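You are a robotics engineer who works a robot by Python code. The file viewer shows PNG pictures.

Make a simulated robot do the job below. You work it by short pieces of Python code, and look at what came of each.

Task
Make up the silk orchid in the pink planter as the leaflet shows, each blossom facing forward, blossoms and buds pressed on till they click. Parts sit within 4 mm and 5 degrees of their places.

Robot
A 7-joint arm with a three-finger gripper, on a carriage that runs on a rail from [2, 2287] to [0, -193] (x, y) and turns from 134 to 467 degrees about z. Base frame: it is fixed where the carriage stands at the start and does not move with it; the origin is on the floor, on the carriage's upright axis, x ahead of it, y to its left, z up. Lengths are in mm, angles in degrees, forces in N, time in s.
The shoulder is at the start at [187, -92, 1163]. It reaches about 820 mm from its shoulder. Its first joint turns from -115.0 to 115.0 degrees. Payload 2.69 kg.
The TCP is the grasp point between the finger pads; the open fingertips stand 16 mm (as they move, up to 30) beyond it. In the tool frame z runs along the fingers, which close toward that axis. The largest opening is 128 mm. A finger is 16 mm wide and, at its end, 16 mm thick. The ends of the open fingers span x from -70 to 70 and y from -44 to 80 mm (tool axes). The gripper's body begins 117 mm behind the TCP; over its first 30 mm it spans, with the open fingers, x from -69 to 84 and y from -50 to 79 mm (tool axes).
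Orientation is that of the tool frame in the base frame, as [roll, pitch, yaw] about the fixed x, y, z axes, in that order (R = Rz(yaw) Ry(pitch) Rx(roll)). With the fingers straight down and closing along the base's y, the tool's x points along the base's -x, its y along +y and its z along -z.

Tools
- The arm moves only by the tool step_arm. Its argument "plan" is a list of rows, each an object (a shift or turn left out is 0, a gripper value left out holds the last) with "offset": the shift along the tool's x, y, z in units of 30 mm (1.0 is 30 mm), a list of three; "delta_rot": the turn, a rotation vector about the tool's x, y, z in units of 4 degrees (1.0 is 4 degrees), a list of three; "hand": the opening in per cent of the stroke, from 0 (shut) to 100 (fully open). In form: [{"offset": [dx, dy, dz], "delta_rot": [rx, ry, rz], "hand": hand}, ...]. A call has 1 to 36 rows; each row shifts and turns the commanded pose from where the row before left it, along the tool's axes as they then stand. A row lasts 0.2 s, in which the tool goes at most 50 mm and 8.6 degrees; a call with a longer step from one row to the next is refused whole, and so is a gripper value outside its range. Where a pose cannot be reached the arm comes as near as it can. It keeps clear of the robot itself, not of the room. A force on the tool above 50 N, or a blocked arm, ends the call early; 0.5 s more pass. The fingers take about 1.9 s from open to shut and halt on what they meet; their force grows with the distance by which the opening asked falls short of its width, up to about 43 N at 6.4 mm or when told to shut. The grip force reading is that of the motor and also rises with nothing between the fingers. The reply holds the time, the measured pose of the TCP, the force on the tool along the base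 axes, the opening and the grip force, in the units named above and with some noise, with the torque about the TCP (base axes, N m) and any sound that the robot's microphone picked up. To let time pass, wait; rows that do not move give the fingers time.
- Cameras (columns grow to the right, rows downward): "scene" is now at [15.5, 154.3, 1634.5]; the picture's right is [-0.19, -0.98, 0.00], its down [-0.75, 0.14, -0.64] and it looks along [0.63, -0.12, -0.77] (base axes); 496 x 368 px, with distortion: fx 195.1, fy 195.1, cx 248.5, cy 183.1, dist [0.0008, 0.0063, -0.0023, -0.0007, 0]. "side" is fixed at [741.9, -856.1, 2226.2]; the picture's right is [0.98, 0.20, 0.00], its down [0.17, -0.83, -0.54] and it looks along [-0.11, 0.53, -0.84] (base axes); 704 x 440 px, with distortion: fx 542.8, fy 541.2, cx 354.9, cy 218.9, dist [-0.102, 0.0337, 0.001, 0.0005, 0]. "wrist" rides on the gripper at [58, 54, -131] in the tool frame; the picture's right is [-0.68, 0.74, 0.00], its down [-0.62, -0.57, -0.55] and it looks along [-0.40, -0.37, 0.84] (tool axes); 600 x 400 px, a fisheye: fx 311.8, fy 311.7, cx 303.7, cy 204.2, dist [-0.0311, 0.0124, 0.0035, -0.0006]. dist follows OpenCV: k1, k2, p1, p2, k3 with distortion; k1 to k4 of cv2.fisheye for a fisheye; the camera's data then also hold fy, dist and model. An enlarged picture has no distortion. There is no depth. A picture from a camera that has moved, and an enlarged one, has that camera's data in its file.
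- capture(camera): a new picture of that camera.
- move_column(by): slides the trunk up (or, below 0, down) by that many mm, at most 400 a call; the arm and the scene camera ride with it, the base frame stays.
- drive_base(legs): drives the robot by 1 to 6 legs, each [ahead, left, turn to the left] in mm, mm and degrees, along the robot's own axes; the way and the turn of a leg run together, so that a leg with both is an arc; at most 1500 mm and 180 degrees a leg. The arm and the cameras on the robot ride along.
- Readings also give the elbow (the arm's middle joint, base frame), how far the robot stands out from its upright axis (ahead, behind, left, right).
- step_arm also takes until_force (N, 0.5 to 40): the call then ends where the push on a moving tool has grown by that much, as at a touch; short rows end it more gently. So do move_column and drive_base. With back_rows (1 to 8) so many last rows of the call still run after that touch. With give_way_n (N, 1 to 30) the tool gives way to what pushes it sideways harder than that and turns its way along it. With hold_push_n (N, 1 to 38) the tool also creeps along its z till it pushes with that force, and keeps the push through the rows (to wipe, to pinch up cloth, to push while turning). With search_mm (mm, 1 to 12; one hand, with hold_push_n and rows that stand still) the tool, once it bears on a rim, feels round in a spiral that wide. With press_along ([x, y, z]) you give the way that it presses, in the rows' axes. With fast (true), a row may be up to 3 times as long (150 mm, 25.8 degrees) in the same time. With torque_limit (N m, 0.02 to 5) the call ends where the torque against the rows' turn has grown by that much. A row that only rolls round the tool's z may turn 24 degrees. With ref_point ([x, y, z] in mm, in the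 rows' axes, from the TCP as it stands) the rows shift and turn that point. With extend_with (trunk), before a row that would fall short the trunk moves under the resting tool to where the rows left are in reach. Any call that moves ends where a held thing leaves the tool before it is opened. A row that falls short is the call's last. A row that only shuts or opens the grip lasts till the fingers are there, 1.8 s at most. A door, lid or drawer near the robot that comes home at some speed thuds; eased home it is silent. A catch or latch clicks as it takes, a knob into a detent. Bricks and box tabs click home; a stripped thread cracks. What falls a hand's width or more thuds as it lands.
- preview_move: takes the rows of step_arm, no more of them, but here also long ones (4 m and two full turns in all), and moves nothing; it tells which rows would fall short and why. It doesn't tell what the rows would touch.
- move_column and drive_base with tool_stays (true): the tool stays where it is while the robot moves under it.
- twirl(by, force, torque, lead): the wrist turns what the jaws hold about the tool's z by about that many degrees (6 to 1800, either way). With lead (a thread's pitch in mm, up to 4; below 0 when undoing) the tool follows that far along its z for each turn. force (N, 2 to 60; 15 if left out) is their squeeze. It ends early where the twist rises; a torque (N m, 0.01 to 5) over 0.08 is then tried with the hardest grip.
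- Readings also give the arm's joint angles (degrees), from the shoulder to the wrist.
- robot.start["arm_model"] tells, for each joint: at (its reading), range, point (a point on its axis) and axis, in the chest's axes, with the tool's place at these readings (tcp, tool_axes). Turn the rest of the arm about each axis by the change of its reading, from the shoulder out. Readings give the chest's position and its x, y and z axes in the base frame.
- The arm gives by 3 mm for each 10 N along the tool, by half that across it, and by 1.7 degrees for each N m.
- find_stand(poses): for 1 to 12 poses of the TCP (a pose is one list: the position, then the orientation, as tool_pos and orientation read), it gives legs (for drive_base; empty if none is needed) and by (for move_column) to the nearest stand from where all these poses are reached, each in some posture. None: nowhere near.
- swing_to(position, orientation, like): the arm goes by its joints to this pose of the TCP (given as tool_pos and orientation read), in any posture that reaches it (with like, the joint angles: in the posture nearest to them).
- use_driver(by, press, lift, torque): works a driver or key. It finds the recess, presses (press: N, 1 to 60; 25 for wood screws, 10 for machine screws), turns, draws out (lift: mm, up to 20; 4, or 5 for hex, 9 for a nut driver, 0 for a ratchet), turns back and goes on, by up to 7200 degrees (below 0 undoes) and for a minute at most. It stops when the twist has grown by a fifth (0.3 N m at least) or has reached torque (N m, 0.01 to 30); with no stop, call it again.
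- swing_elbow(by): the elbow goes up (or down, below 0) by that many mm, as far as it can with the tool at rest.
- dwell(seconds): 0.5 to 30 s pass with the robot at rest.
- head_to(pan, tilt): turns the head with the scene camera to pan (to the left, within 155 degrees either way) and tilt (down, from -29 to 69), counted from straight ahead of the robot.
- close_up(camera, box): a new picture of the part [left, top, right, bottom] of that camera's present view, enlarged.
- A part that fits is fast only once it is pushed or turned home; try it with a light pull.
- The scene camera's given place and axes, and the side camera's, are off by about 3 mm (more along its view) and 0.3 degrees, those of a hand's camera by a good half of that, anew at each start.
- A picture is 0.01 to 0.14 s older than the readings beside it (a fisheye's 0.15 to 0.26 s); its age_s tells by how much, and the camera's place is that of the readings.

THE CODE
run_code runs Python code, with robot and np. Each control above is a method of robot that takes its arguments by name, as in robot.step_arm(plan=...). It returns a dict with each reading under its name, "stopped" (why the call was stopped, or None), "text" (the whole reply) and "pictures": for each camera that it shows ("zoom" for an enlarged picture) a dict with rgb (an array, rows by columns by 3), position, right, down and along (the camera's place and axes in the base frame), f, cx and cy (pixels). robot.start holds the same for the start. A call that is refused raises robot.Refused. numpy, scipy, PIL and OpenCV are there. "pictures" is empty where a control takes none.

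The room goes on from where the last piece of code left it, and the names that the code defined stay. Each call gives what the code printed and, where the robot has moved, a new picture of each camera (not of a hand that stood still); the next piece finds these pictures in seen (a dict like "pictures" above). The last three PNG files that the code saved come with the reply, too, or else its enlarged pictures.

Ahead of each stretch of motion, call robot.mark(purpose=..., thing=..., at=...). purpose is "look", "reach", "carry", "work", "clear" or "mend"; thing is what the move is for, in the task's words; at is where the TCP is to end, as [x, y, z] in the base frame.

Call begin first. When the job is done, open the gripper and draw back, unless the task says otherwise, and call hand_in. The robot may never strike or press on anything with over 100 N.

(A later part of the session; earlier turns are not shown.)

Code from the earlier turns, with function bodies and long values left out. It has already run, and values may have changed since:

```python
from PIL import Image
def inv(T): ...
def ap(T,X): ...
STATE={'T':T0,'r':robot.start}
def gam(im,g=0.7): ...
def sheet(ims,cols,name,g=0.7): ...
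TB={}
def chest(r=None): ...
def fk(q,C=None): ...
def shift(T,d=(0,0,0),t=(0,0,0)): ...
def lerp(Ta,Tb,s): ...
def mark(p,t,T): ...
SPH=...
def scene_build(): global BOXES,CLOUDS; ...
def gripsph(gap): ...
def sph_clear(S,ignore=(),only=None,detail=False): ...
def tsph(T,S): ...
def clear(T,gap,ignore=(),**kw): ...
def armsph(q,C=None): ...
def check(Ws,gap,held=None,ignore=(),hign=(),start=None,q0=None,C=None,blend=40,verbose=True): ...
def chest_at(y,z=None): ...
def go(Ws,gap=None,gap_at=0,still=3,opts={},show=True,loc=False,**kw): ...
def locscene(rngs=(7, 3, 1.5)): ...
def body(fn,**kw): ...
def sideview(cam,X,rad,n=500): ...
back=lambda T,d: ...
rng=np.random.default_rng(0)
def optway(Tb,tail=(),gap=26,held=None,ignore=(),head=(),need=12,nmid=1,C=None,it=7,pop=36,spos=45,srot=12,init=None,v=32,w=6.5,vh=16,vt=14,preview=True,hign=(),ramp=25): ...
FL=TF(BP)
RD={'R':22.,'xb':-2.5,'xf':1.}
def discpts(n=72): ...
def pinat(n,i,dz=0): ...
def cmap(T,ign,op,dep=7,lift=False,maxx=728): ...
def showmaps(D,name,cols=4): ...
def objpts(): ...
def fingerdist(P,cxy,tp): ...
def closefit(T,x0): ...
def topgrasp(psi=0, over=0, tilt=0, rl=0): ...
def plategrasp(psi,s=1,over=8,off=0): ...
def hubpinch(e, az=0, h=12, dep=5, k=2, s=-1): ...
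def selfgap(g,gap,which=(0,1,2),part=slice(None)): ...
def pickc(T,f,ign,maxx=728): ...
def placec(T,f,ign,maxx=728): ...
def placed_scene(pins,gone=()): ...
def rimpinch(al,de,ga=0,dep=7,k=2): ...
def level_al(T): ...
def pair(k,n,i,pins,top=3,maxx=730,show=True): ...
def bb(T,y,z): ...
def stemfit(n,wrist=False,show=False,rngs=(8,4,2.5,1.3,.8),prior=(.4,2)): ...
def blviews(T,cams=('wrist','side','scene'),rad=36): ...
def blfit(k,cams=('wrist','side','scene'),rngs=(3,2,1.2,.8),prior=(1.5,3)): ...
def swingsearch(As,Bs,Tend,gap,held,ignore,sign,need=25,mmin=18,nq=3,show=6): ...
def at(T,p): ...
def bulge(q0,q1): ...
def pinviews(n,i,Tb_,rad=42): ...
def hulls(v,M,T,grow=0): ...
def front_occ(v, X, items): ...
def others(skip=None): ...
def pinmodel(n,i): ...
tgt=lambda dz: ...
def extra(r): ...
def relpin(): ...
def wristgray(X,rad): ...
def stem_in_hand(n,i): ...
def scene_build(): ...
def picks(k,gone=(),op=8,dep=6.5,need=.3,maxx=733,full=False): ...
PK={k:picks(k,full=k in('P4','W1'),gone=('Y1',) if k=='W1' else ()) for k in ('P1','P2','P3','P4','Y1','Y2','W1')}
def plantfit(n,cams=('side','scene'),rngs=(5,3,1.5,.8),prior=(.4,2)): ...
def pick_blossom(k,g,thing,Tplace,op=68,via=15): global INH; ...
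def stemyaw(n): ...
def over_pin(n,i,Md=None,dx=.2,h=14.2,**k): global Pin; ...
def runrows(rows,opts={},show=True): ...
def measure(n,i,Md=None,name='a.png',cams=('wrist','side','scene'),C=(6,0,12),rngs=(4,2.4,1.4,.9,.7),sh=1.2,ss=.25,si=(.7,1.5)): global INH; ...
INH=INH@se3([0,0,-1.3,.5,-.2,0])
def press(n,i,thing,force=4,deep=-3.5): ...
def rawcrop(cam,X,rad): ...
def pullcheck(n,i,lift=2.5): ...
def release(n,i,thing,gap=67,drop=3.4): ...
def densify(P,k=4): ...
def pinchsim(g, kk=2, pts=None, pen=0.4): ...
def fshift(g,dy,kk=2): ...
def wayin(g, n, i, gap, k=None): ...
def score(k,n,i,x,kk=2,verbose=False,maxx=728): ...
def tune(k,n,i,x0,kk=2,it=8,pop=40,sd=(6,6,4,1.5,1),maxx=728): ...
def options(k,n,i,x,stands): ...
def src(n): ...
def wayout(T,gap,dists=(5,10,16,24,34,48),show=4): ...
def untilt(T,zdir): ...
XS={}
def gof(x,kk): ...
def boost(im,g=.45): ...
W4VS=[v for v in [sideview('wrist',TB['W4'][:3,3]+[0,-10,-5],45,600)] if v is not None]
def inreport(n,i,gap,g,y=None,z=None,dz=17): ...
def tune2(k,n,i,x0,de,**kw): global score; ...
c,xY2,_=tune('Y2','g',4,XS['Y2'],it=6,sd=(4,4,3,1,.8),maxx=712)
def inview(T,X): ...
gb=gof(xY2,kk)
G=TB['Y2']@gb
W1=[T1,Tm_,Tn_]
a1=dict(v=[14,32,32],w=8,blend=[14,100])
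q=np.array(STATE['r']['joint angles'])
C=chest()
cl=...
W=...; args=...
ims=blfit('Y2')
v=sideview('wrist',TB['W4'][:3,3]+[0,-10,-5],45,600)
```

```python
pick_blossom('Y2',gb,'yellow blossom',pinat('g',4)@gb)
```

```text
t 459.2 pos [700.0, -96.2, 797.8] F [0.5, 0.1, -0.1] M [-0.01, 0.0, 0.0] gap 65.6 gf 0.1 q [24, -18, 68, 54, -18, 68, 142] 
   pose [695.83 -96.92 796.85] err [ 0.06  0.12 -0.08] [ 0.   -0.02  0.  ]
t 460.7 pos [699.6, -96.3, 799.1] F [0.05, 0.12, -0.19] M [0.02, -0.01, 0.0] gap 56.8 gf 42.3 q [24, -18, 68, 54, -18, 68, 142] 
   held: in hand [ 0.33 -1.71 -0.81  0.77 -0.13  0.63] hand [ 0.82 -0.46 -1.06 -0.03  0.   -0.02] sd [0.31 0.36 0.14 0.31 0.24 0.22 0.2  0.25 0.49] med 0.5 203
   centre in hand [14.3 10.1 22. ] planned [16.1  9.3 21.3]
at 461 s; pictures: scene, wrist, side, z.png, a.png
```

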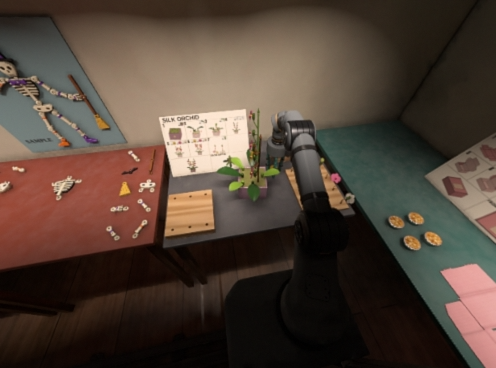

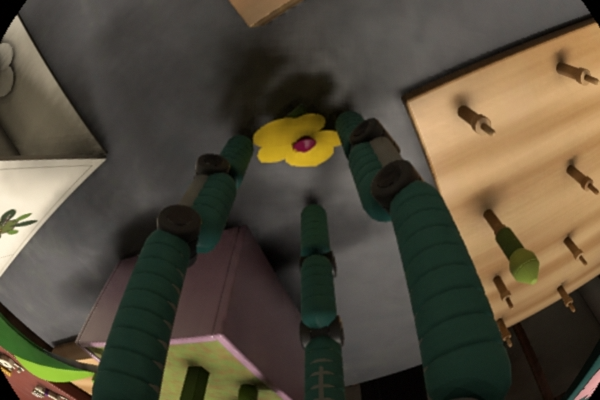

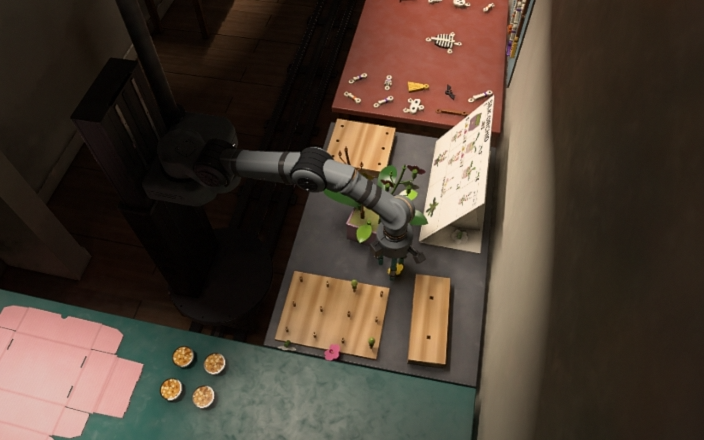

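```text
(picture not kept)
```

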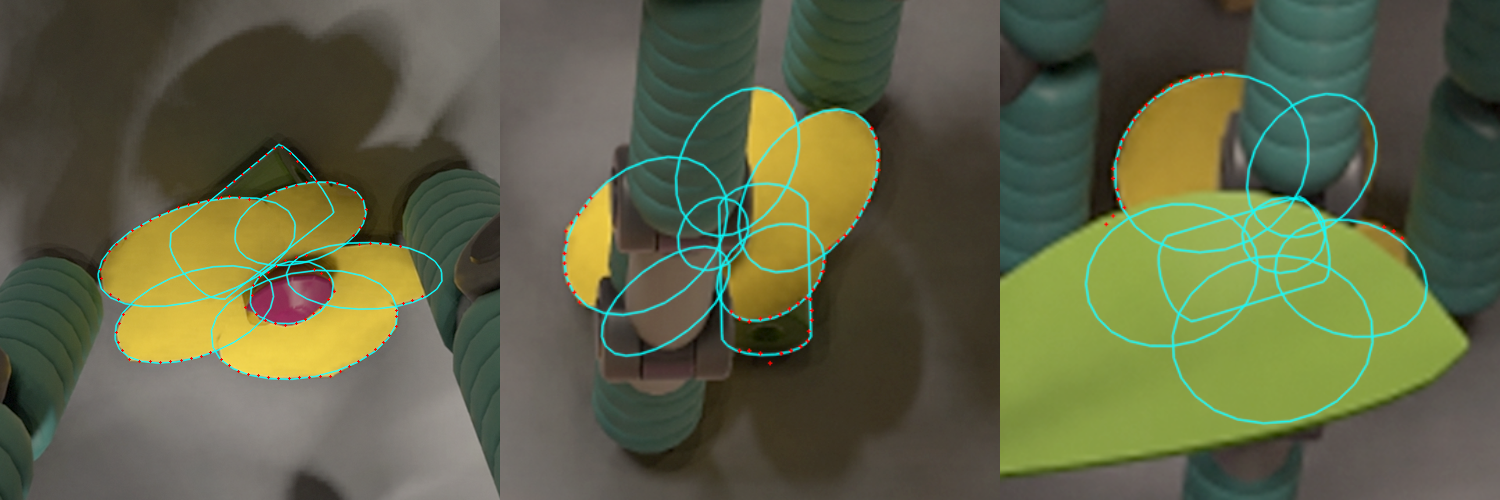

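```python
del TB['Y2'];scene_build();held=tsph(INH,SPH['bl']);g=inv(INH)
w,Ph=inreport('g',4,57,g)
T0=STATE['T'].copy();q0=np.array(STATE['r']['joint angles'])
din=np.array([-.2,.55,.8]);din/=np.linalg.norm(din);print([('%.1f'%clear(shift(Ph,din*s),57)[0],'%.1f %s'%sph_clear(tsph(shift(Ph,din*s),held))[:2]) for s in (0,5,8,12,16,22,30,50)])
Tf=shift(Ph,din*50);Te=shift(Ph,din*11);q1=np.array(bb(Tf,16,1092)[0][1],float);print(q1,Tf[:3,3])
T1=shift(T0,[-4,-8,40])
Ta_=at(untilt(fk(q0+(q1-q0)*.35)[0],[0.15,-.1,-1]),[635,-135,1020]);Tb2=at(untilt(fk(q0+(q1-q0)*.75)[0],[.25,-.8,-.8]),[618,-25,1200])
try:
    W,args=optway(Tf,[Te],57,held,head=[T1],need=24,init=[Ta_,Tb2],w=7,srot=8,spos=25,it=10)
    check(W,57,held,blend=args['blend'])
except RuntimeError as e: print(e)
```

```text
(np.float64(9.018396754418827), (75, 0), array([0.07, 0.27, 0.96]))
   on pin [np.float64(7.3), np.float64(7.1), np.float64(7.1), np.float64(7.8), np.float64(9.6)] open (np.float64(10.362826507169615), 'stem_g')
   0 [ 668.   62. 1112.] 7.3 stem_g 6.4 stem_g (39, [-20, -16, 51, 85, -125, 124, 0])
   8 [ 669.   64. 1120.] 10.6 stem_g 13.2 stem_g (39, [-25, -9, 49, 86, -125, 122, 0])
   16 [ 669.   66. 1127.] 14.0 stem_g 16.8 g5 (39, [-25, -10, 49, 85, -125, 123, -2])
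   30 [ 670.   70. 1141.] 21.9 g5 23.3 g5 (38, [-30, -3, 47, 84, -126, 121, -4])
   50 [ 672.   75. 1160.] 28.2 g5 35.7 g5 (38, [-70, 49, 55, 62, -126, 107, -11])
   70 [ 673.   81. 1179.] 39.3 g5 44.1 stem_g (37, [-65, 42, 52, 64, -127, 109, -13])
[('7.3', '6.4 stem_g'), ('9.5', '9.5 stem_g'), ('10.9', '11.9 stem_g'), ('12.4', '15.3 stem_g'), ('14.6', '18.9 stem_g'), ('18.3', '24.5 stem_g'), ('24.2', '32.2 stem_g'), ('41.8', '48.7 g5')]
[ -40.    8.   46.   83. -127.  121.   -6.] [ 658.06   89.51 1152.27]
   way 1 len 1001 pen 1 ('stem_g', np.float64(22.9)) [[627.0, -122.0, 1091.0], [611.0, 11.0, 1181.0], [658.0, 90.0, 1152.0]]
  leg 0 {'hand': (5.9, 'table', 0.0), 'held': (-1.1, 'table', 0.0)}
  leg 1 {'hand': (23.2, 'c', 1.15)}
  leg 2 {'hand': (22.6, 'stem_g', 2.53)}
  leg 3 {'hand': (30.7, 'stem_n', 3.08)}
  leg 4 {'hand': (12.0, 'stem_g', 5.0), 'held': (14.4, 'stem_g', 5.0)}
  ik err 0.2 q [ -21.  -15.   50.   85. -125.  124.   -2.]
at 461 s; pictures: scene, wrist, side, z.png
```

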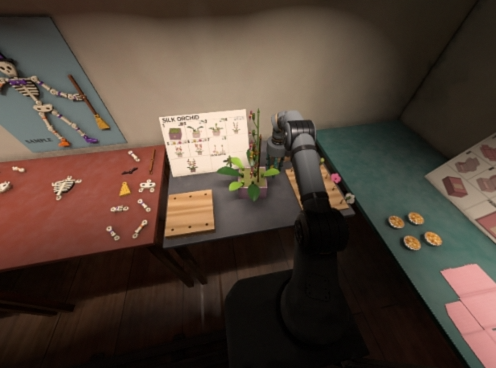

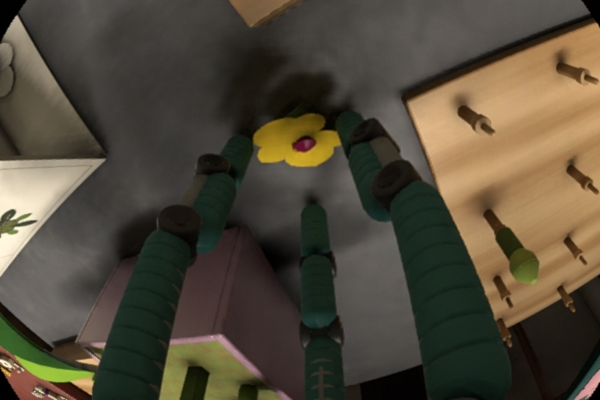

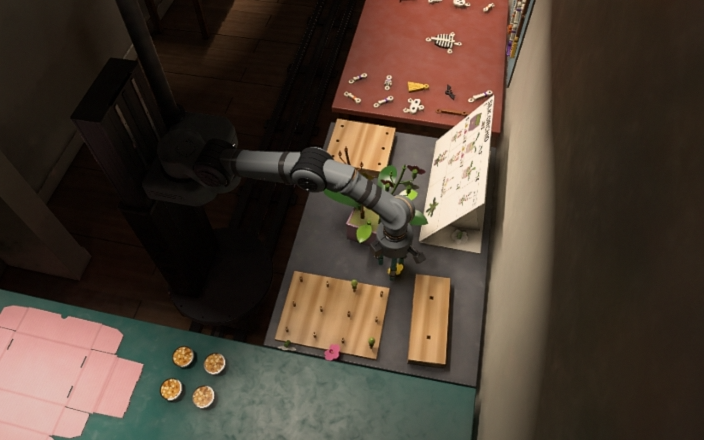

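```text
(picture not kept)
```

```python
args['v']=[16,30,26,22,12]
go(W,loc=True,**args)
Pin=measure('g',4)
```

```text
t 465.2 pos [617.8, -36.4, 1152.4] F [0.9, 0.4, 0.2] M [0.01, 0.01, -0.05] gap 56.8 gf 41.6 q [-9, -9, 38, 50, -98, 137, 25] 
t 469.2 pos [666.8, 67.0, 1120.6] F [-0.05, -0.07, -0.45] M [-0.02, 0.0, -0.01] gap 56.8 gf 41.5 q [-23, -13, 49, 86, -125, 123, -1] 
   seen: shift [0.35 0.07 0.36] [-0.07 -0.21  0.07] sd [1.1  1.13 0.99] n 21 / 24 sr:21
   pose [ 666.51   67.66 1121.34] err [ 0.58 -0.21  0.55] [-0.01 -0.35  0.15]
   hand [ 0.7  -0.62  1.02 -0.12  0.07 -0.02] in hand [-1.   -1.11  0.41 -0.45 -0.05  0.23]
g foot-hole [ -0.75  -1.41 -36.03] rot err [-0.98  1.22 -0.93]
   pin alone [-0.01 -0.15  0.31] [32, 24, 28]
   hub - pin [ 4.1   0.79 26.95] rot [-0.6  0.   0.3]
at 469 s; pictures: scene, wrist, side, z.png, a.png
```

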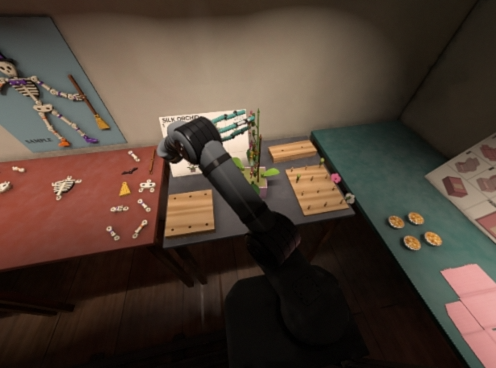

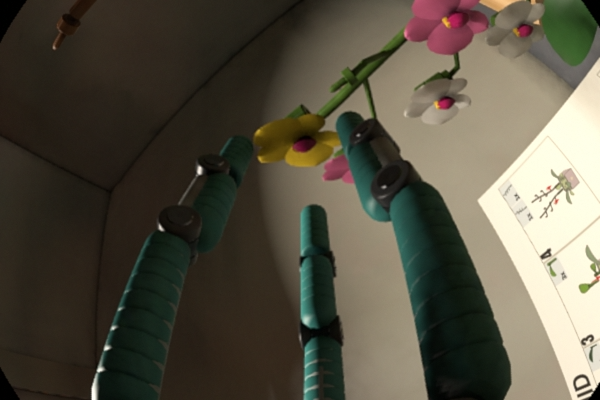

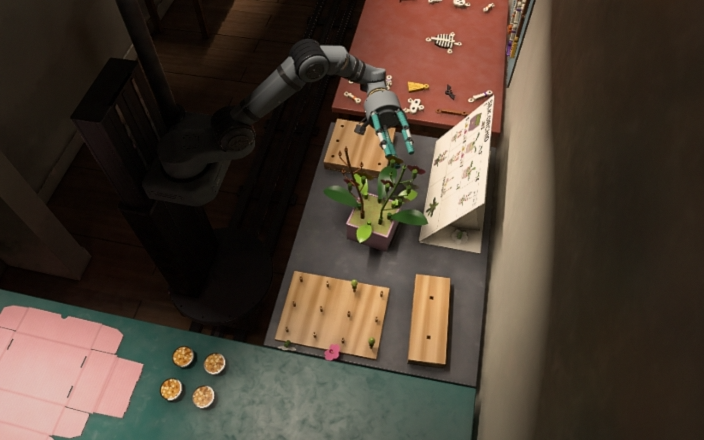

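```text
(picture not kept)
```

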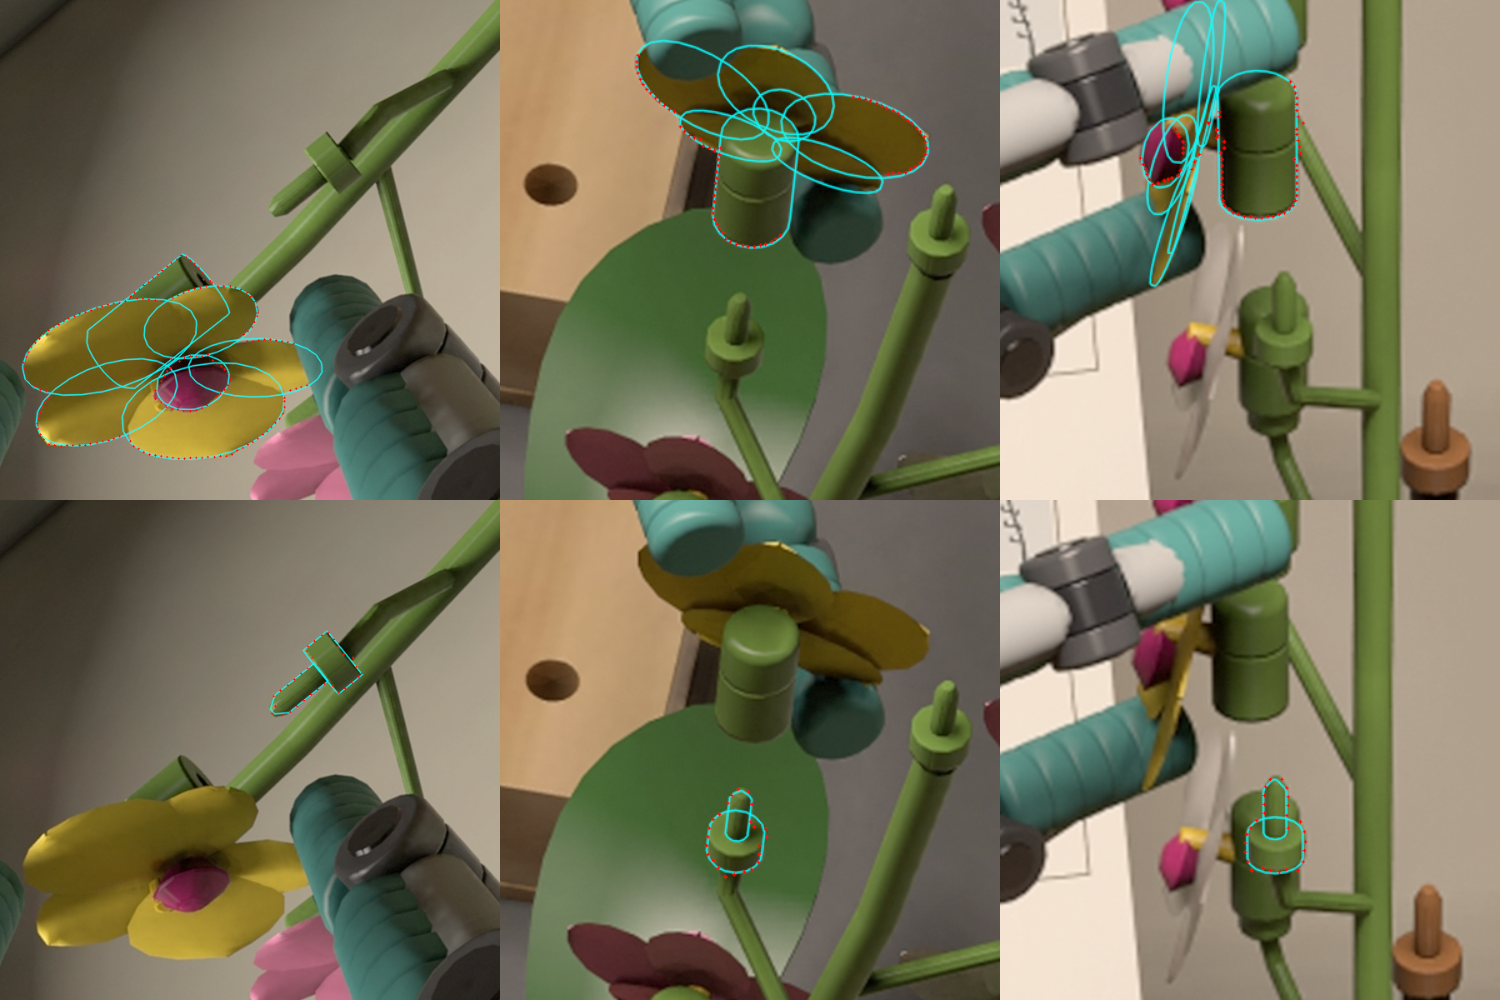

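```python
over_pin('g',4,name='b.png')
Rel=inv(Pin)@STATE['T']@INH
if np.hypot(*Rel[:2,3])<1.5:
    ok=press('g',4,'yellow blossom')
    if ok: pullcheck('g',4)
```

```text
hand [ 0.2  -0.77 -0.2  -0.02  0.04 -0.29] in hand [-0.14 -0.22  0.1   0.13  0.03  0.12]
g foot-hole [ -0.58  -1.33 -35.9 ] rot err [-0.92  1.18 -0.61]
   pin alone [ 0.15 -0.05  0.23] [31, 19, 26]
   hub - pin [ 0.1   0.2  15.13] rot [ 0.4  0.2 -0.4]
   pin now - before [0.02 0.   0.08]
t 474.5 pos [666.2, 63.6, 1094.1] F [0.5, 0.5, 0.4] M [0.05, -0.11, 0.03] gap 56.8 gf 42.0 q [-23, -13, 53, 85, -124, 123, 2] {'heard': 'snap'}
STOPPED stopped in row 15: the force on the tool changed by as much as was ask
   hub - pin [ 0.18  0.14 -0.93] rot [-0. -0. -0.]
   heard ['snap']
t 476.3 pos [666.6, 63.5, 1097.0] F [-0.1, 0.44, -0.48] M [0.26, -0.02, -0.03] gap 56.8 gf 41.8 q [-22, -13, 52, 85, -124, 123, 2] 
   pull ['mean force: [-0.1, 0.44, -0.48]']
at 476 s; pictures: scene, wrist, side, b.png, z.png, a.png
```

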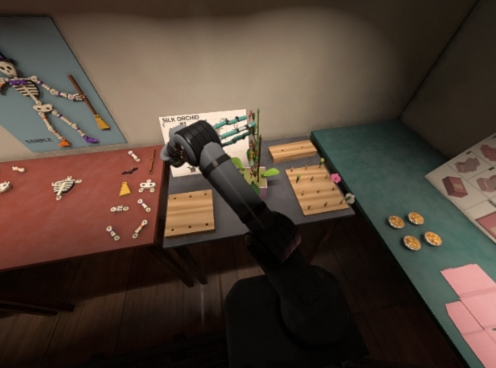

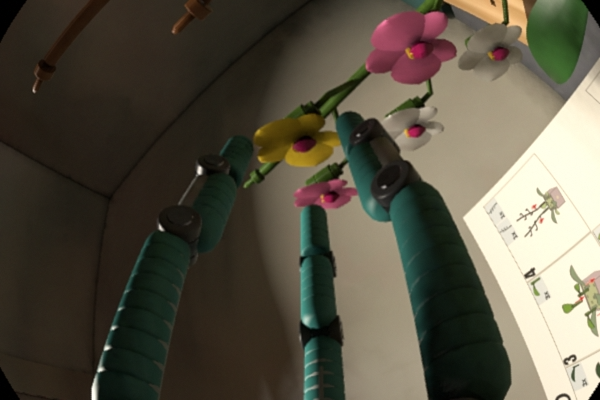

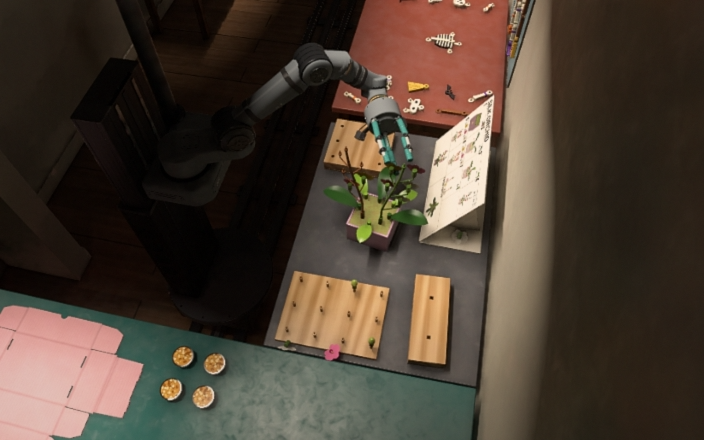

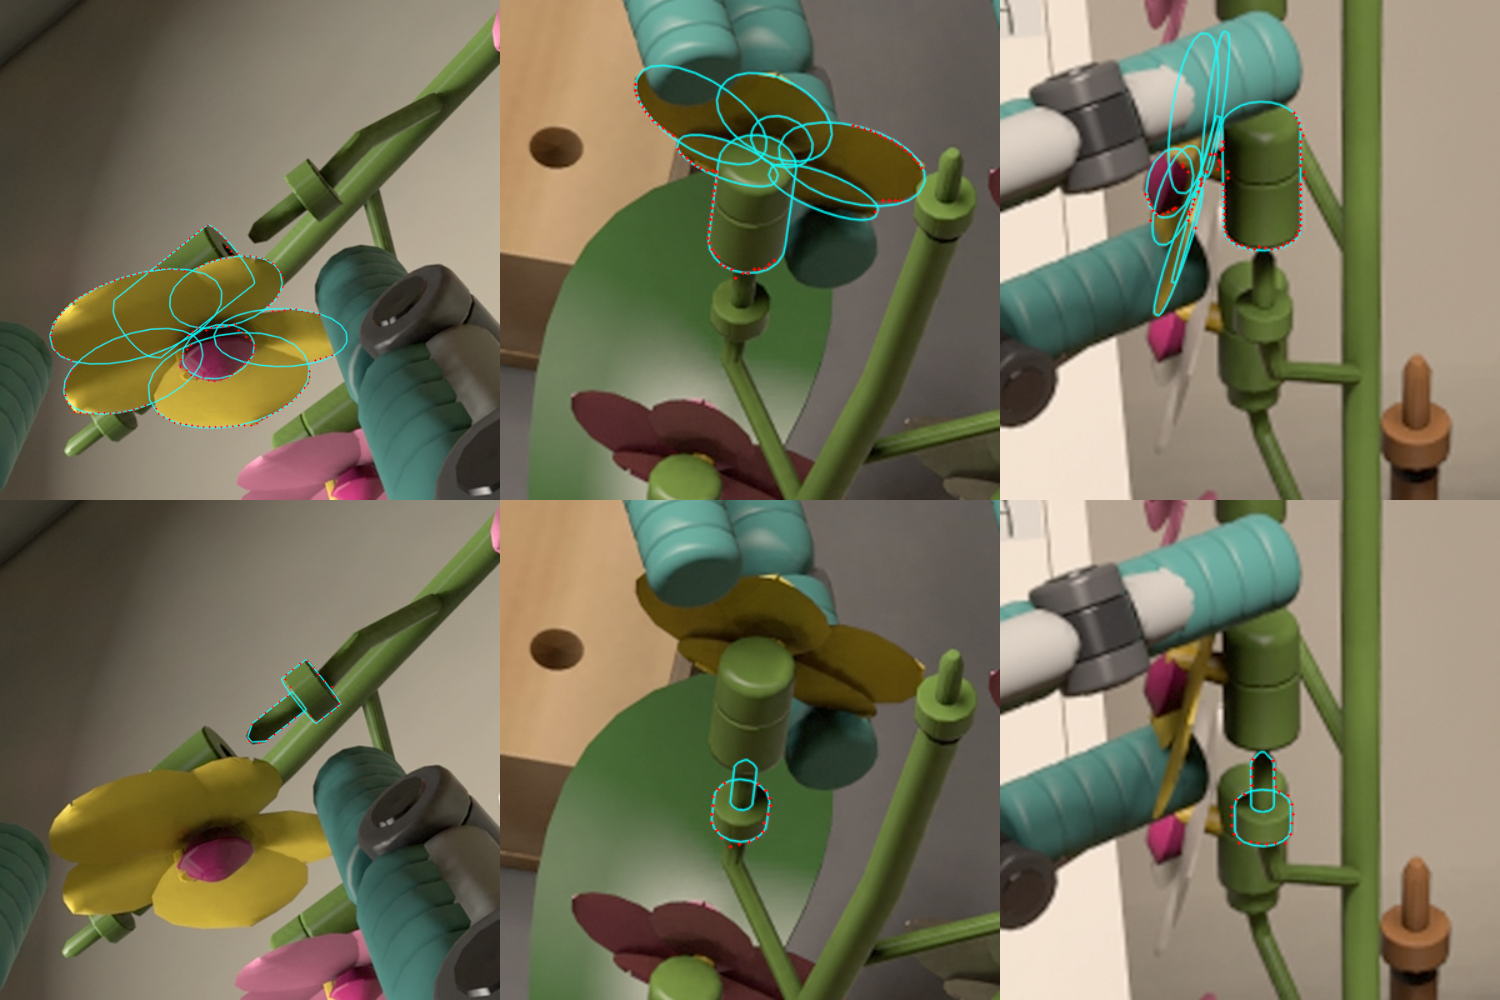

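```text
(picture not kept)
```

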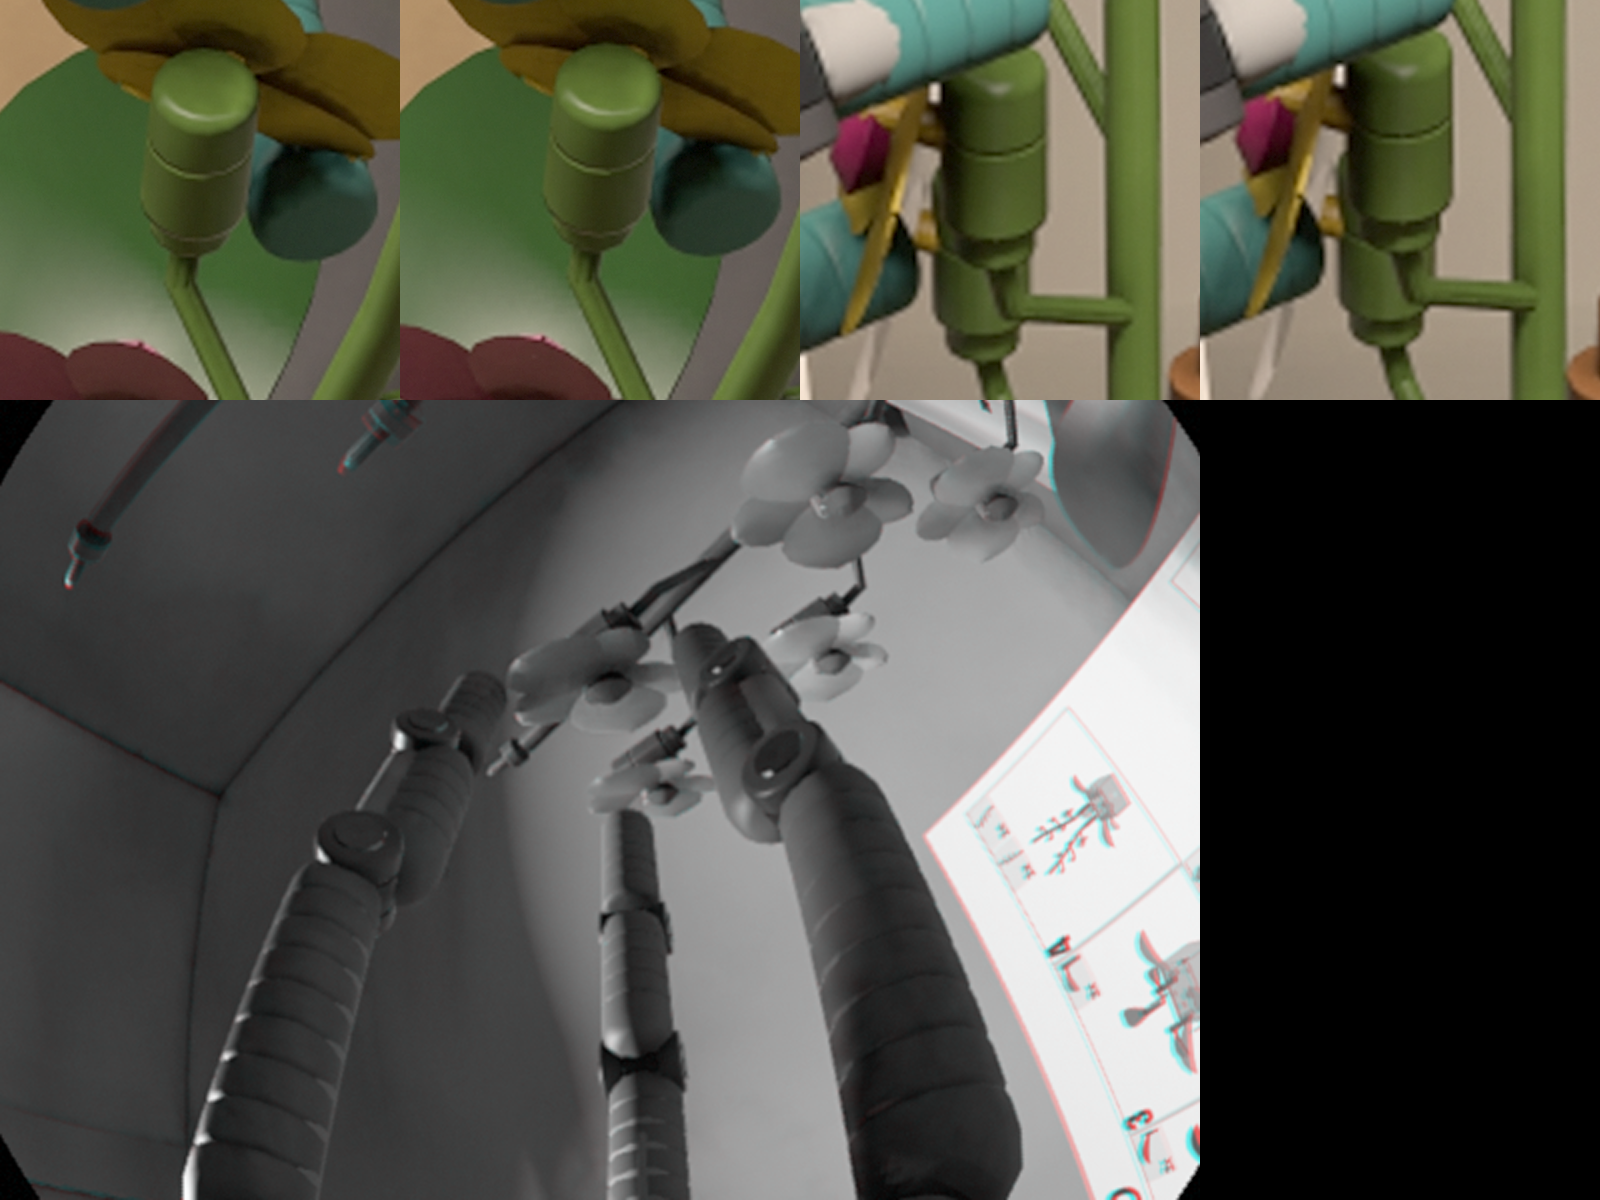

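```python
release('g',4,'yellow blossom',gap=66,drop=3)
print(clear(STATE['T'],66,detail=True))
dout=wayout(STATE['T'],66)
scene_build()
for de in (-8,-16):
    x_=XS['P4',de];score('P4','n',3,x_,1,True)
    options('P4','n',3,x_,[(16,1092),(200,1092),(240,1092)])
```

```text
t 477.3 pos [666.6, 62.0, 1093.7] F [0.0, 0.7, -0.2] M [0.26, -0.1, 0.01] gap 56.8 gf 42.0 q [-22, -13, 53, 85, -124, 123, 2] 
t 478.3 pos [664.4, 63.7, 1094.9] F [0.39, 0.08, -0.04] M [0.02, 0.02, 0.03] gap 66.4 gf 0.0 q [-22, -13, 52, 86, -124, 123, 2] 
{'stem_g': 11.4, 'g4': 2.8}
    4.3 [-0.97  0.12 -0.23] [ 4.8  5.6  7.3  9.2  9.  12.7]
    3.9 [-0.92  0.37 -0.15] [ 4.6  4.9  6.3  9.7 15.6 22.2]
    3.5 [-0.61  0.79  0.  ] [ 4.   5.3  7.7 12.6 19.9 31.4]
    3.4 [-0.88  0.34 -0.34] [ 3.9  5.1  7.6 11.9 12.7 15.9]
    [ 27.9 -10.   -0.3  -0.4   6.7] pick 3.1 place 6.8 {'gap': np.float64(57.0), 'slide': np.float64(0.8), 'angles': [16, 18], 'depth': [np.float64(10.2), np.float64(12.3)]} wrist [ 419. -352. 1038.] [ 592.  349. 1077.]
k 2 turn 104 pick 3.1 place 7.7 way (np.float64(6.897936003891772), (40, 0))
    pick (16, 1092) [(60, [-5, 67, 60, 84, 66, 29, -101]), (60, [-5, 67, 60, 84, -99, -29, 94])]
    place (200, 1092) [(42, [-55, 52, 55, 81, -115, 122, 94]), (19, [-80, 80, 69, 48, 145, -125, -19])]
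    place (240, 1092) [(48, [-55, 57, 55, 81, -116, 116, 96]), (25, [-75, 80, 66, 56, 139, -118, -20])]
k 1 turn 76 pick 3.1 place 7.7 way (np.float64(6.897936003891772), (40, 0))
    pick (16, 1092) [(50, [10, 49, 55, 97, 87, 26, 121]), (60, [-5, 67, 60, 84, -99, -29, -26])]
    place (200, 1092) [(42, [-55, 52, 55, 81, -115, 122, -26]), (19, [-80, 80, 69, 48, 145, -125, -139])]
    place (240, 1092) [(48, [-55, 57, 55, 81, -116, 116, -24]), (25, [-75, 80, 66, 56, 139, -118, -140])]
k 0 turn 160 pick 3.1 place 7.7 way (np.float64(6.897936003891772), (40, 0))
    pick (16, 1092) [(60, [-5, 67, 60, 84, 66, 29, 19]), (43, [-20, 83, 67, 67, -115, -36, -125])]
    place (200, 1092) [(36, [-20, 6, 48, 98, -107, 126, -136]), (19, [-80, 80, 69, 48, 145, -125, 101])]
    place (240, 1092) [(39, [-15, 4, 47, 101, -108, 122, -133]), (25, [-75, 80, 66, 56, 139, -118, 100])]
    [ 31.3 -15.7  -4.9  -2.    6.3] pick 3.4 place 4.8 {'gap': np.float64(55.9), 'slide': np.float64(0.3), 'angles': [9, 15], 'depth': [np.float64(10.2), np.float64(14.6)]} wrist [ 434. -316. 1036.] [ 628.  338. 1066.]
k 2 turn 101 pick 3.4 place 5.5 way (np.float64(6.897936003891772), (40, 0))
    pick (16, 1092) [(59, [-15, 74, 60, 83, 78, 19, -101]), (59, [-15, 74, 60, 83, -93, -19, 89])]
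    place (200, 1092) [(29, [-45, 41, 59, 74, -120, 135, 88]), (9, [-70, 71, 75, 39, 155, -138, -10])]
    place (240, 1092) [(35, [-50, 52, 61, 70, -121, 129, 88]), (16, [-65, 70, 70, 49, 148, -130, -11])]
k 1 turn 70 pick 3.4 place 5.5 way (np.float64(6.89793600389177), (40, 0))
    pick (16, 1092) [(54, [-5, 62, 57, 93, 99, 19, 118]), (59, [-15, 74, 60, 83, -93, -19, -31])]
    place (200, 1092) [(29, [-45, 41, 59, 74, -120, 135, -32]), (9, [-70, 71, 75, 39, 155, -138, -130])]
    place (240, 1092) [(35, [-50, 52, 61, 70, -121, 129, -32]), (16, [-65, 70, 70, 49, 148, -130, -131])]
k 0 turn 159 pick 3.4 place 5.5 way (np.float64(6.89793600389177), (40, 0))
    pick (16, 1092) [(59, [-15, 74, 60, 83, 78, 19, 19]), (43, [-25, 84, 65, 72, -113, -22, -129])]
    place (200, 1092) [(26, [-25, 15, 55, 85, -115, 137, -146]), (9, [-70, 71, 75, 39, 155, -138, 110])]
    place (240, 1092) [(31, [-20, 14, 53, 89, -113, 132, -141]), (16, [-65, 70, 70, 49, 148, -130, 109])]
at 478 s; pictures: scene, wrist, side, z.png
```

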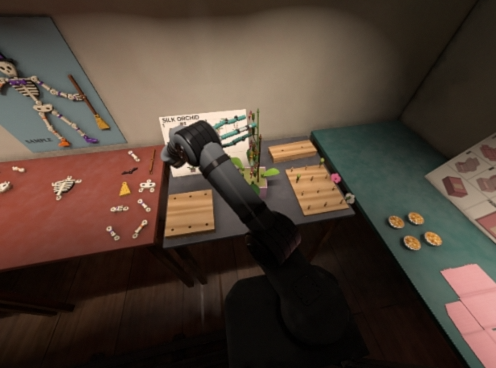

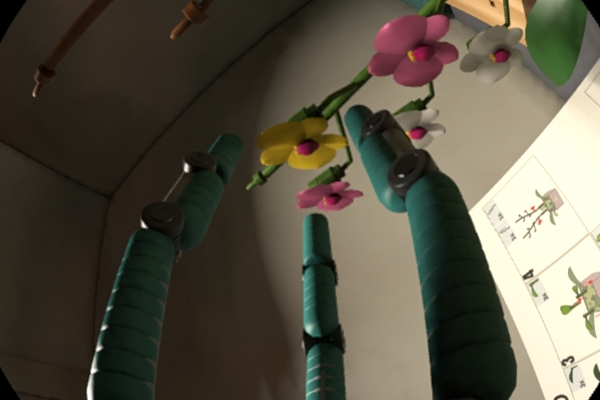

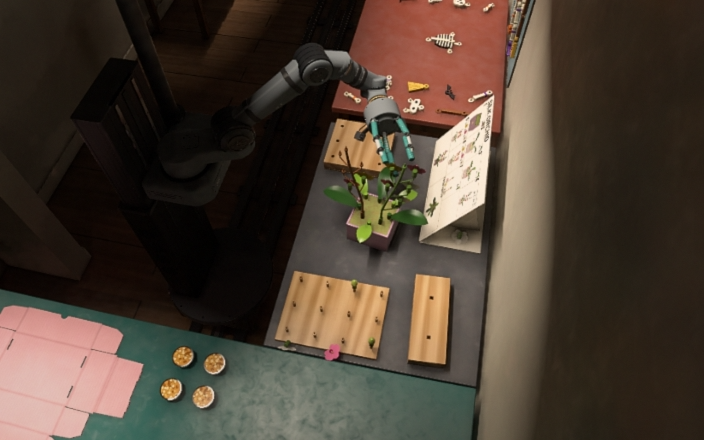

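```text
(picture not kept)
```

```python
def hscore(k,n,i,x,kk=2,op=12,verbose=False,s=-1):
    e,az,h,dep=x;g,gap=hubpinch(e,az,h,dep,kk,s);G=TB[k]@g;Pl=pinat(n,i)@g
    own=tsph(TB[k],SPH['bl']);c1=min(clear(G,gap+op,(k,))[:2],clear(G,gap,(k,))[:2],clear(back(G,15),gap+op,(k,))[:2])
    c2=min(clear(Pl,gap+8)[:2],clear(Pl,gap)[:2],clear(shift(Pl,[0,0,7]),gap)[:2],clear(shift(Pl,[0,0,15]),gap)[:2])
    cp=min(petclear(g,gap),petclear(g,gap+op))
    if verbose: print('   ',np.round(x,1),'gap',round(gap,1),'pick %.1f %s'%c1,'place %.1f %s'%c2,'petals %.1f'%cp,'wrist',ap(G,[0,0,-280]).round(),ap(Pl,[0,0,-280]).round())
    return min(c1[0],c2[0],cp*2+2,(dep-4)*3,(18.5-h)*1.5)
def petclear(g,gap):
    # fingers against the flower's disc
    S=tsph(inv(FL)@g,gripsph(gap));r=np.hypot(S[:,1],S[:,2]);dx=np.maximum(RD['xb']-S[:,0],S[:,0]-RD['xf']);dr=r-RD['R']
    return (np.where(dr>0,np.hypot(np.maximum(dx,0),dr),dx)-S[:,3]).min()
def htune(k,n,i,x0,it=8,pop=40,sd=(8,10,2,1),**kw):
    mu=np.array(x0,float);sd=np.array(sd,float);allc=[(hscore(k,n,i,mu,**kw),mu)]
    for _ in range(it):
        X=mu+rng.normal(size=(pop,4))*sd;allc+=[(hscore(k,n,i,x,**kw),x) for x in X];allc.sort(key=lambda r:-r[0]);E=np.array([x for _,x in allc[:8]]);mu=E[:4].mean(0);sd=.45*sd+.65*E.std(0)
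    hscore(k,n,i,allc[0][1],verbose=True,**kw);return allc[0]
print(RD,FL.round(2))
placed_scene([('n',3)],['P4'])
for n,i in (('n',4),('n',5)):
    c,x_=htune('W3',n,i,[40,8,14,5]);XS['W3',i]=x_;print(n,i,c)
    for kk in (0,1,2):
        g_,gp=hubpinch(*x_,kk);print('    ',kk,'pick',bb(TB['W3']@g_,0,1092)[0],bb(TB['W3']@g_,200,1092)[0],'place',bb(pinat(n,i,10)@g_,0,1092)[0],bb(pinat(n,i,10)@g_,-100,1200)[0],clear(pinat(n,i)@g_,gp+8,detail=True))
scene_build()
```

```text
{'R': 25.2, 'xb': -2.5, 'xf': 1.0} [[ 0.96 -0.   -0.26  9.33]
 [ 0.    1.   -0.    0.  ]
 [ 0.26  0.    0.96 12.33]
 [ 0.    0.    0.    1.  ]]
    [27.3 -0.8  5.8  3.9] gap 17.4 pick -0.3 peg02 place -0.6 stem_n petals -1.1 wrist [ 422. -302. 1077.] [ 523. -225. 1218.]
n 4 -0.6092398974475906
     0 pick (55, [-20, 79, 52, 92, -12, 23, -58]) (48, [55, -1, 60, 72, -16, 37, -56]) place (49, [60, -47, 31, 90, 37, 92, 123]) (57, [-45, 78, 47, 88, 23, 101, 98]) {'stem_n': -0.4}
     1 pick (55, [-20, 79, 52, 92, -12, 23, 62]) (48, [55, -1, 60, 72, -16, 37, 64]) place (49, [60, -47, 31, 90, 37, 92, -117]) (47, [65, -68, 43, 97, 61, 70, -125]) {'stem_n': -0.6}
     2 pick (36, [75, -50, 44, 111, -47, 19, -108]) (11, [10, 56, 76, 35, -16, 61, 159]) place (49, [60, -47, 31, 90, 37, 92, 3]) (57, [-45, 78, 47, 88, 23, 101, -22]) {'stem_n': -0.6}
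    [26.5 -0.8  5.5  3.8] gap 17.4 pick -0.5 br place 0.1 stem_n petals -1.0 wrist [ 422. -298. 1075.] [ 461. -217. 1233.]
n 5 -0.5427989254305432
     0 pick (54, [-20, 78, 51, 93, -14, 22, -55]) (50, [55, -2, 59, 74, -17, 35, -54]) place (41, [-15, 61, 23, 101, 5, 123, 90]) (45, [-50, 88, 39, 102, 21, 101, 92]) {'stem_n': 0.1}
     1 pick (54, [-20, 78, 51, 93, -14, 22, 65]) (50, [55, -2, 59, 74, -17, 35, 66]) place (40, [70, -59, 22, 102, 40, 89, -118]) (37, [75, -81, 36, 108, 67, 68, -129]) {'stem_n': 0.1}
     2 pick (36, [75, -51, 44, 111, -51, 19, -104]) (11, [10, 56, 74, 39, -16, 57, 161]) place (41, [-15, 61, 23, 101, 5, 123, -30]) (45, [-50, 88, 39, 102, 21, 101, -28]) {'stem_n': 0.1}
at 478 s; pictures: none, as the robot has not moved
```

```python
scene_build();CLOUDS.pop('P4',None)
out=[]
for al in range(0,360,6):
    for d in range(60,301,8):
        for ga in (-8,0,8):
            g_,gap=rimpinch(al,d,ga,6.3);f=(('rim2',al,d,ga),g_,gap,8,6)
            c=pickc(TB['W3'],f,('W3',),733)
            if c[0]>-.5: out.append((f,c))
PK['W3']=out;print(len(out))
for n,i in (('n',4),('n',5)): pair('W3',n,i,[('n',3)],top=8)
placed_scene([('n',3)],['P4'])
for s in (-1,1):
    for e in (-10,5,20,35,50):
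        for n,i in (('n',4),('n',5)):
            best=max(((min(clear(TB['W3']@hubpinch(e,az,h,3.5,2,s)[0],28,('W3',))[0],clear(pinat(n,i)@hubpinch(e,az,h,3.5,2,s)[0],24)[0],clear(pinat(n,i,12)@hubpinch(e,az,h,3.5,2,s)[0],17.4)[0],petclear(hubpinch(e,az,h,3.5,2,s)[0],17.4)*2+4),az,h) for az in (-24,-16,-8,0,8,16,24) for h in (8,11,14)))
            print(s,e,n,i,round(best[0],1),end='');hscore('W3',n,i,[e,best[1],best[2],3.5],verbose=True,s=s)
scene_build()
```

```text
124
W3 n 4 with ['n3'] 1
      0.2 (6, 100, 8) 0.2 teal 1.4 stem_n [ 490. -493. 1069.] [ 479.  -71. 1342.]
W3 n 5 with ['n3'] 15
      2.9 (348, 116, 0) 3.8 peg02 2.9 stem_n [ 362. -411. 1073.] [ 530. -154. 1320.]
      1.3 (342, 108, 8) 1.3 teal 3.1 stem_n [ 372. -454. 1068.] [ 527. -118. 1346.]
      1.2 (342, 124, 0) 1.2 table 2.0 stem_n [ 344. -365. 1064.] [ 545. -184. 1283.]
      0.9 (342, 116, 0) 0.9 table 4.4 stem_n [ 337. -407. 1064.] [ 557. -157. 1314.]
      0.7 (342, 116, 8) 2.7 table 0.7 stem_n [ 377. -414. 1074.] [ 516. -149. 1321.]
      0.7 (348, 124, 0) 4.0 br 0.7 stem_n [ 367. -369. 1073.] [ 521. -182. 1289.]
      0.6 (354, 116, 0) 3.1 peg02 0.6 stem_n [ 389. -413. 1080.] [ 503. -150. 1324.]
      0.4 (342, 108, 0) 0.4 table 7.0 stem_n [ 331. -448. 1057.] [ 568. -125. 1340.]
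-1 -10 n 4 -11.3    [-10.   16.   14.    3.5] gap 17.4 pick -10.8 br place -11.1 stem_n petals -4.9 wrist [ 353. -156.  951.] [ 608. -257. 1035.]
-1 -10 n 5 -11.3    [-10.   16.   14.    3.5] gap 17.4 pick -10.8 br place -11.1 stem_n petals -4.9 wrist [ 353. -156.  951.] [ 547. -248. 1054.]
-1 5 n 4 -5.5    [ 5.  -8.  14.   3.5] gap 17.4 pick -6.0 br place -5.3 stem_n petals -3.3 wrist [ 468. -206. 1031.] [ 482. -248. 1112.]
-1 5 n 5 -5.5    [ 5.  -8.  14.   3.5] gap 17.4 pick -6.0 br place -5.3 stem_n petals -3.3 wrist [ 468. -206. 1031.] [ 420. -238. 1131.]
-1 20 n 4 -0.2    [20.   0.  11.   3.5] gap 17.4 pick -2.0 peg02 place -0.3 stem_n petals -1.3 wrist [ 419. -270. 1067.] [ 524. -241. 1188.]
-1 20 n 5 0.4    [20.  -8.  14.   3.5] gap 17.4 pick 1.9 br place -0.0 stem_n petals -4.9 wrist [ 459. -274. 1072.] [ 424. -222. 1209.]
-1 35 n 4 -0.2    [35.   8.  11.   3.5] gap 17.4 pick -0.9 peg02 place 3.2 stem_n petals -5.3 wrist [ 381. -347. 1083.] [ 565. -208. 1260.]
-1 35 n 5 0.9    [35.  -8.   8.   3.5] gap 17.4 pick 4.4 peg02 place 0.4 stem_n petals -4.5 wrist [ 452. -346. 1090.] [ 433. -187. 1274.]
-1 50 n 4 -0.9    [50.   8.  11.   3.5] gap 17.4 pick 1.1 peg02 place -1.3 stem_n petals -5.7 wrist [ 387. -427. 1086.] [ 566. -155. 1318.]
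-1 50 n 5 -3.3    [ 50.  -16.    8.    3.5] gap 17.4 pick 8.1 peg02 place -2.4 stem_n petals -6.8 wrist [ 471. -429. 1091.] [ 423. -125. 1333.]
1 -10 n 4 2.4    [-10.   16.    8.    3.5] gap 17.4 pick 3.5 br place 2.4 stem_n petals -2.7 wrist [ 351. -162.  959.] [ 608. -260. 1045.]
1 -10 n 5 2.0    [-10.    0.   11.    3.5] gap 17.4 pick 1.9 peg02 place 1.5 stem_n petals 1.0 wrist [ 432. -157.  981.] [ 463. -248. 1066.]
1 5 n 4 -5.7    [ 5.  16.  14.   3.5] gap 17.4 pick 4.8 teal place 3.6 stem_n petals -4.8 wrist [ 342. -224. 1018.] [ 607. -259. 1131.]
1 5 n 5 -5.7    [ 5.  16.  14.   3.5] gap 17.4 pick 4.8 teal place -5.4 stem_n petals -4.8 wrist [ 342. -224. 1018.] [ 546. -249. 1150.]
1 20 n 4 -7.4    [20.   0.  14.   3.5] gap 17.4 pick -0.9 teal place 0.3 stem_n petals -5.7 wrist [ 418. -287. 1075.] [ 525. -235. 1207.]
1 20 n 5 -7.4    [20.   0.  14.   3.5] gap 17.4 pick -0.9 teal place -0.2 stem_n petals -5.7 wrist [ 418. -287. 1075.] [ 464. -225. 1226.]
1 35 n 4 -7.2    [35.  16.  14.   3.5] gap 17.4 pick -7.2 teal place 4.3 stem_n petals -4.5 wrist [ 349. -371. 1077.] [ 599. -197. 1276.]
1 35 n 5 -7.2    [35.  16.  14.   3.5] gap 17.4 pick -7.2 teal place -7.2 stem_n petals -4.5 wrist [ 349. -371. 1077.] [ 538. -188. 1295.]
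1 50 n 4 -9.6    [50.  24.   8.   3.5] gap 17.4 pick -10.2 teal place 4.3 stem_n petals -5.5 wrist [ 341. -451. 1065.] [ 619. -136. 1326.]
1 50 n 5 -9.6    [50.  24.   8.   3.5] gap 17.4 pick -10.2 teal place -10.0 stem_n petals -5.5 wrist [ 341. -451. 1065.] [ 557. -127. 1345.]
at 478 s; pictures: none, as the robot has not moved
```

```python
def wayin(g,n,i,gap,k=None,els=(0,20,40,60,75,90),azs=(-150,-90,-60,-30,0,30,60,90,150,180),Sp=None,dz=15):
    held=tsph(inv(g),(SPH['bl'][::3] if Sp is None else Sp));best=(-99,None);Ph=pinat(n,i,dz)@g;P=pinat(n,i)
    for el in els:
        for az in (azs if el<90 else (0,)):
            d=P[:3,:3]@np.array([np.cos(np.radians(el))*np.cos(np.radians(az)),np.cos(np.radians(el))*np.sin(np.radians(az)),np.sin(np.radians(el))]);c=99
            for s in (6,12,20,30,42,56):
                T=shift(Ph,d*s);c=min(c,clear(T,gap)[0]-s*.08,sph_clear(tsph(T,held))[0]-s*.08)
                if c<best[0]: break
            if c>best[0]: best=(c,(el,az),d)
    return best
placed_scene([('n',3)],['P4'])
c,XS['W3r5'],_=tune('W3','n',5,[346,114,0,0,6.5],it=9);print(c);options('W3','n',5,XS['W3r5'],[(0,1092),(0,1092),(-50,1200)])
c,XS['W3r4'],_=tune('W3','n',4,[4,100,8,0,6.5],it=9);print(c)
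placed_scene([('n',3),('n',4)],['P4']);print('with n4');score('W3','n',5,XS['W3r5'],2,True)
scene_build()
```

```text
code191:11: RuntimeWarning: invalid value encountered in divide
  c=[Q[k[1]] for k in o];l=c[1]-c[0];l/=np.linalg.norm(l)
Traceback (most recent call last):
  File "code261", line 12, in <module>
    c,XS['W3r5'],_=tune('W3','n',5,[346,114,0,0,6.5],it=9);print(c);options('W3','n',5,XS['W3r5'],[(0,1092),(0,1092),(-50,1200)])
                   ~~~~^^^^^^^^^^^^^^^^^^^^^^^^^^^^^^^^^^^
  File "code193", line 24, in tune
    X=mu+rng.normal(size=(pop,5))*sd;X[:,2]=np.clip(X[:,2],-13,13);allc+=[(score(k,n,i,x,kk,maxx=maxx),x) for x in X];allc.sort(key=lambda r:-r[0]);E=np.array([x for _,x in allc[:8]]);mu=E[:4].mean(0);sd=.45*sd+.65*E.std(0)
                                                                           ~~~~~^^^^^^^^^^^^^^^^^^^^^^
  File "code193", line 18, in score
    ps=pinchsim(g,kk);c3=(36-max(ps['angles']))*.6;c4=min(ps['depth'])-2;c5=(dep-4.5)*2.5;c6=(5-abs(dy))*2
  File "code191", line 12, in pinchsim
    return dict(gap=round(2*(x[1]-8),1),slide=round(x[0],1),angles=[round(np.degrees(np.arccos(o[0][2]@l))),round(np.degrees(np.arccos(-o[1][2]@l)))],depth=[round(tipz(2*(x[1]-8))-p[2],1) for p in c])
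                                                                    ~~~~~^^^^^^^^^^^^^^^^^^^^^^^^^^^^^^^^^^
ValueError: cannot convert float NaN to integer
at 478 s; pictures: none, as the robot has not moved
```

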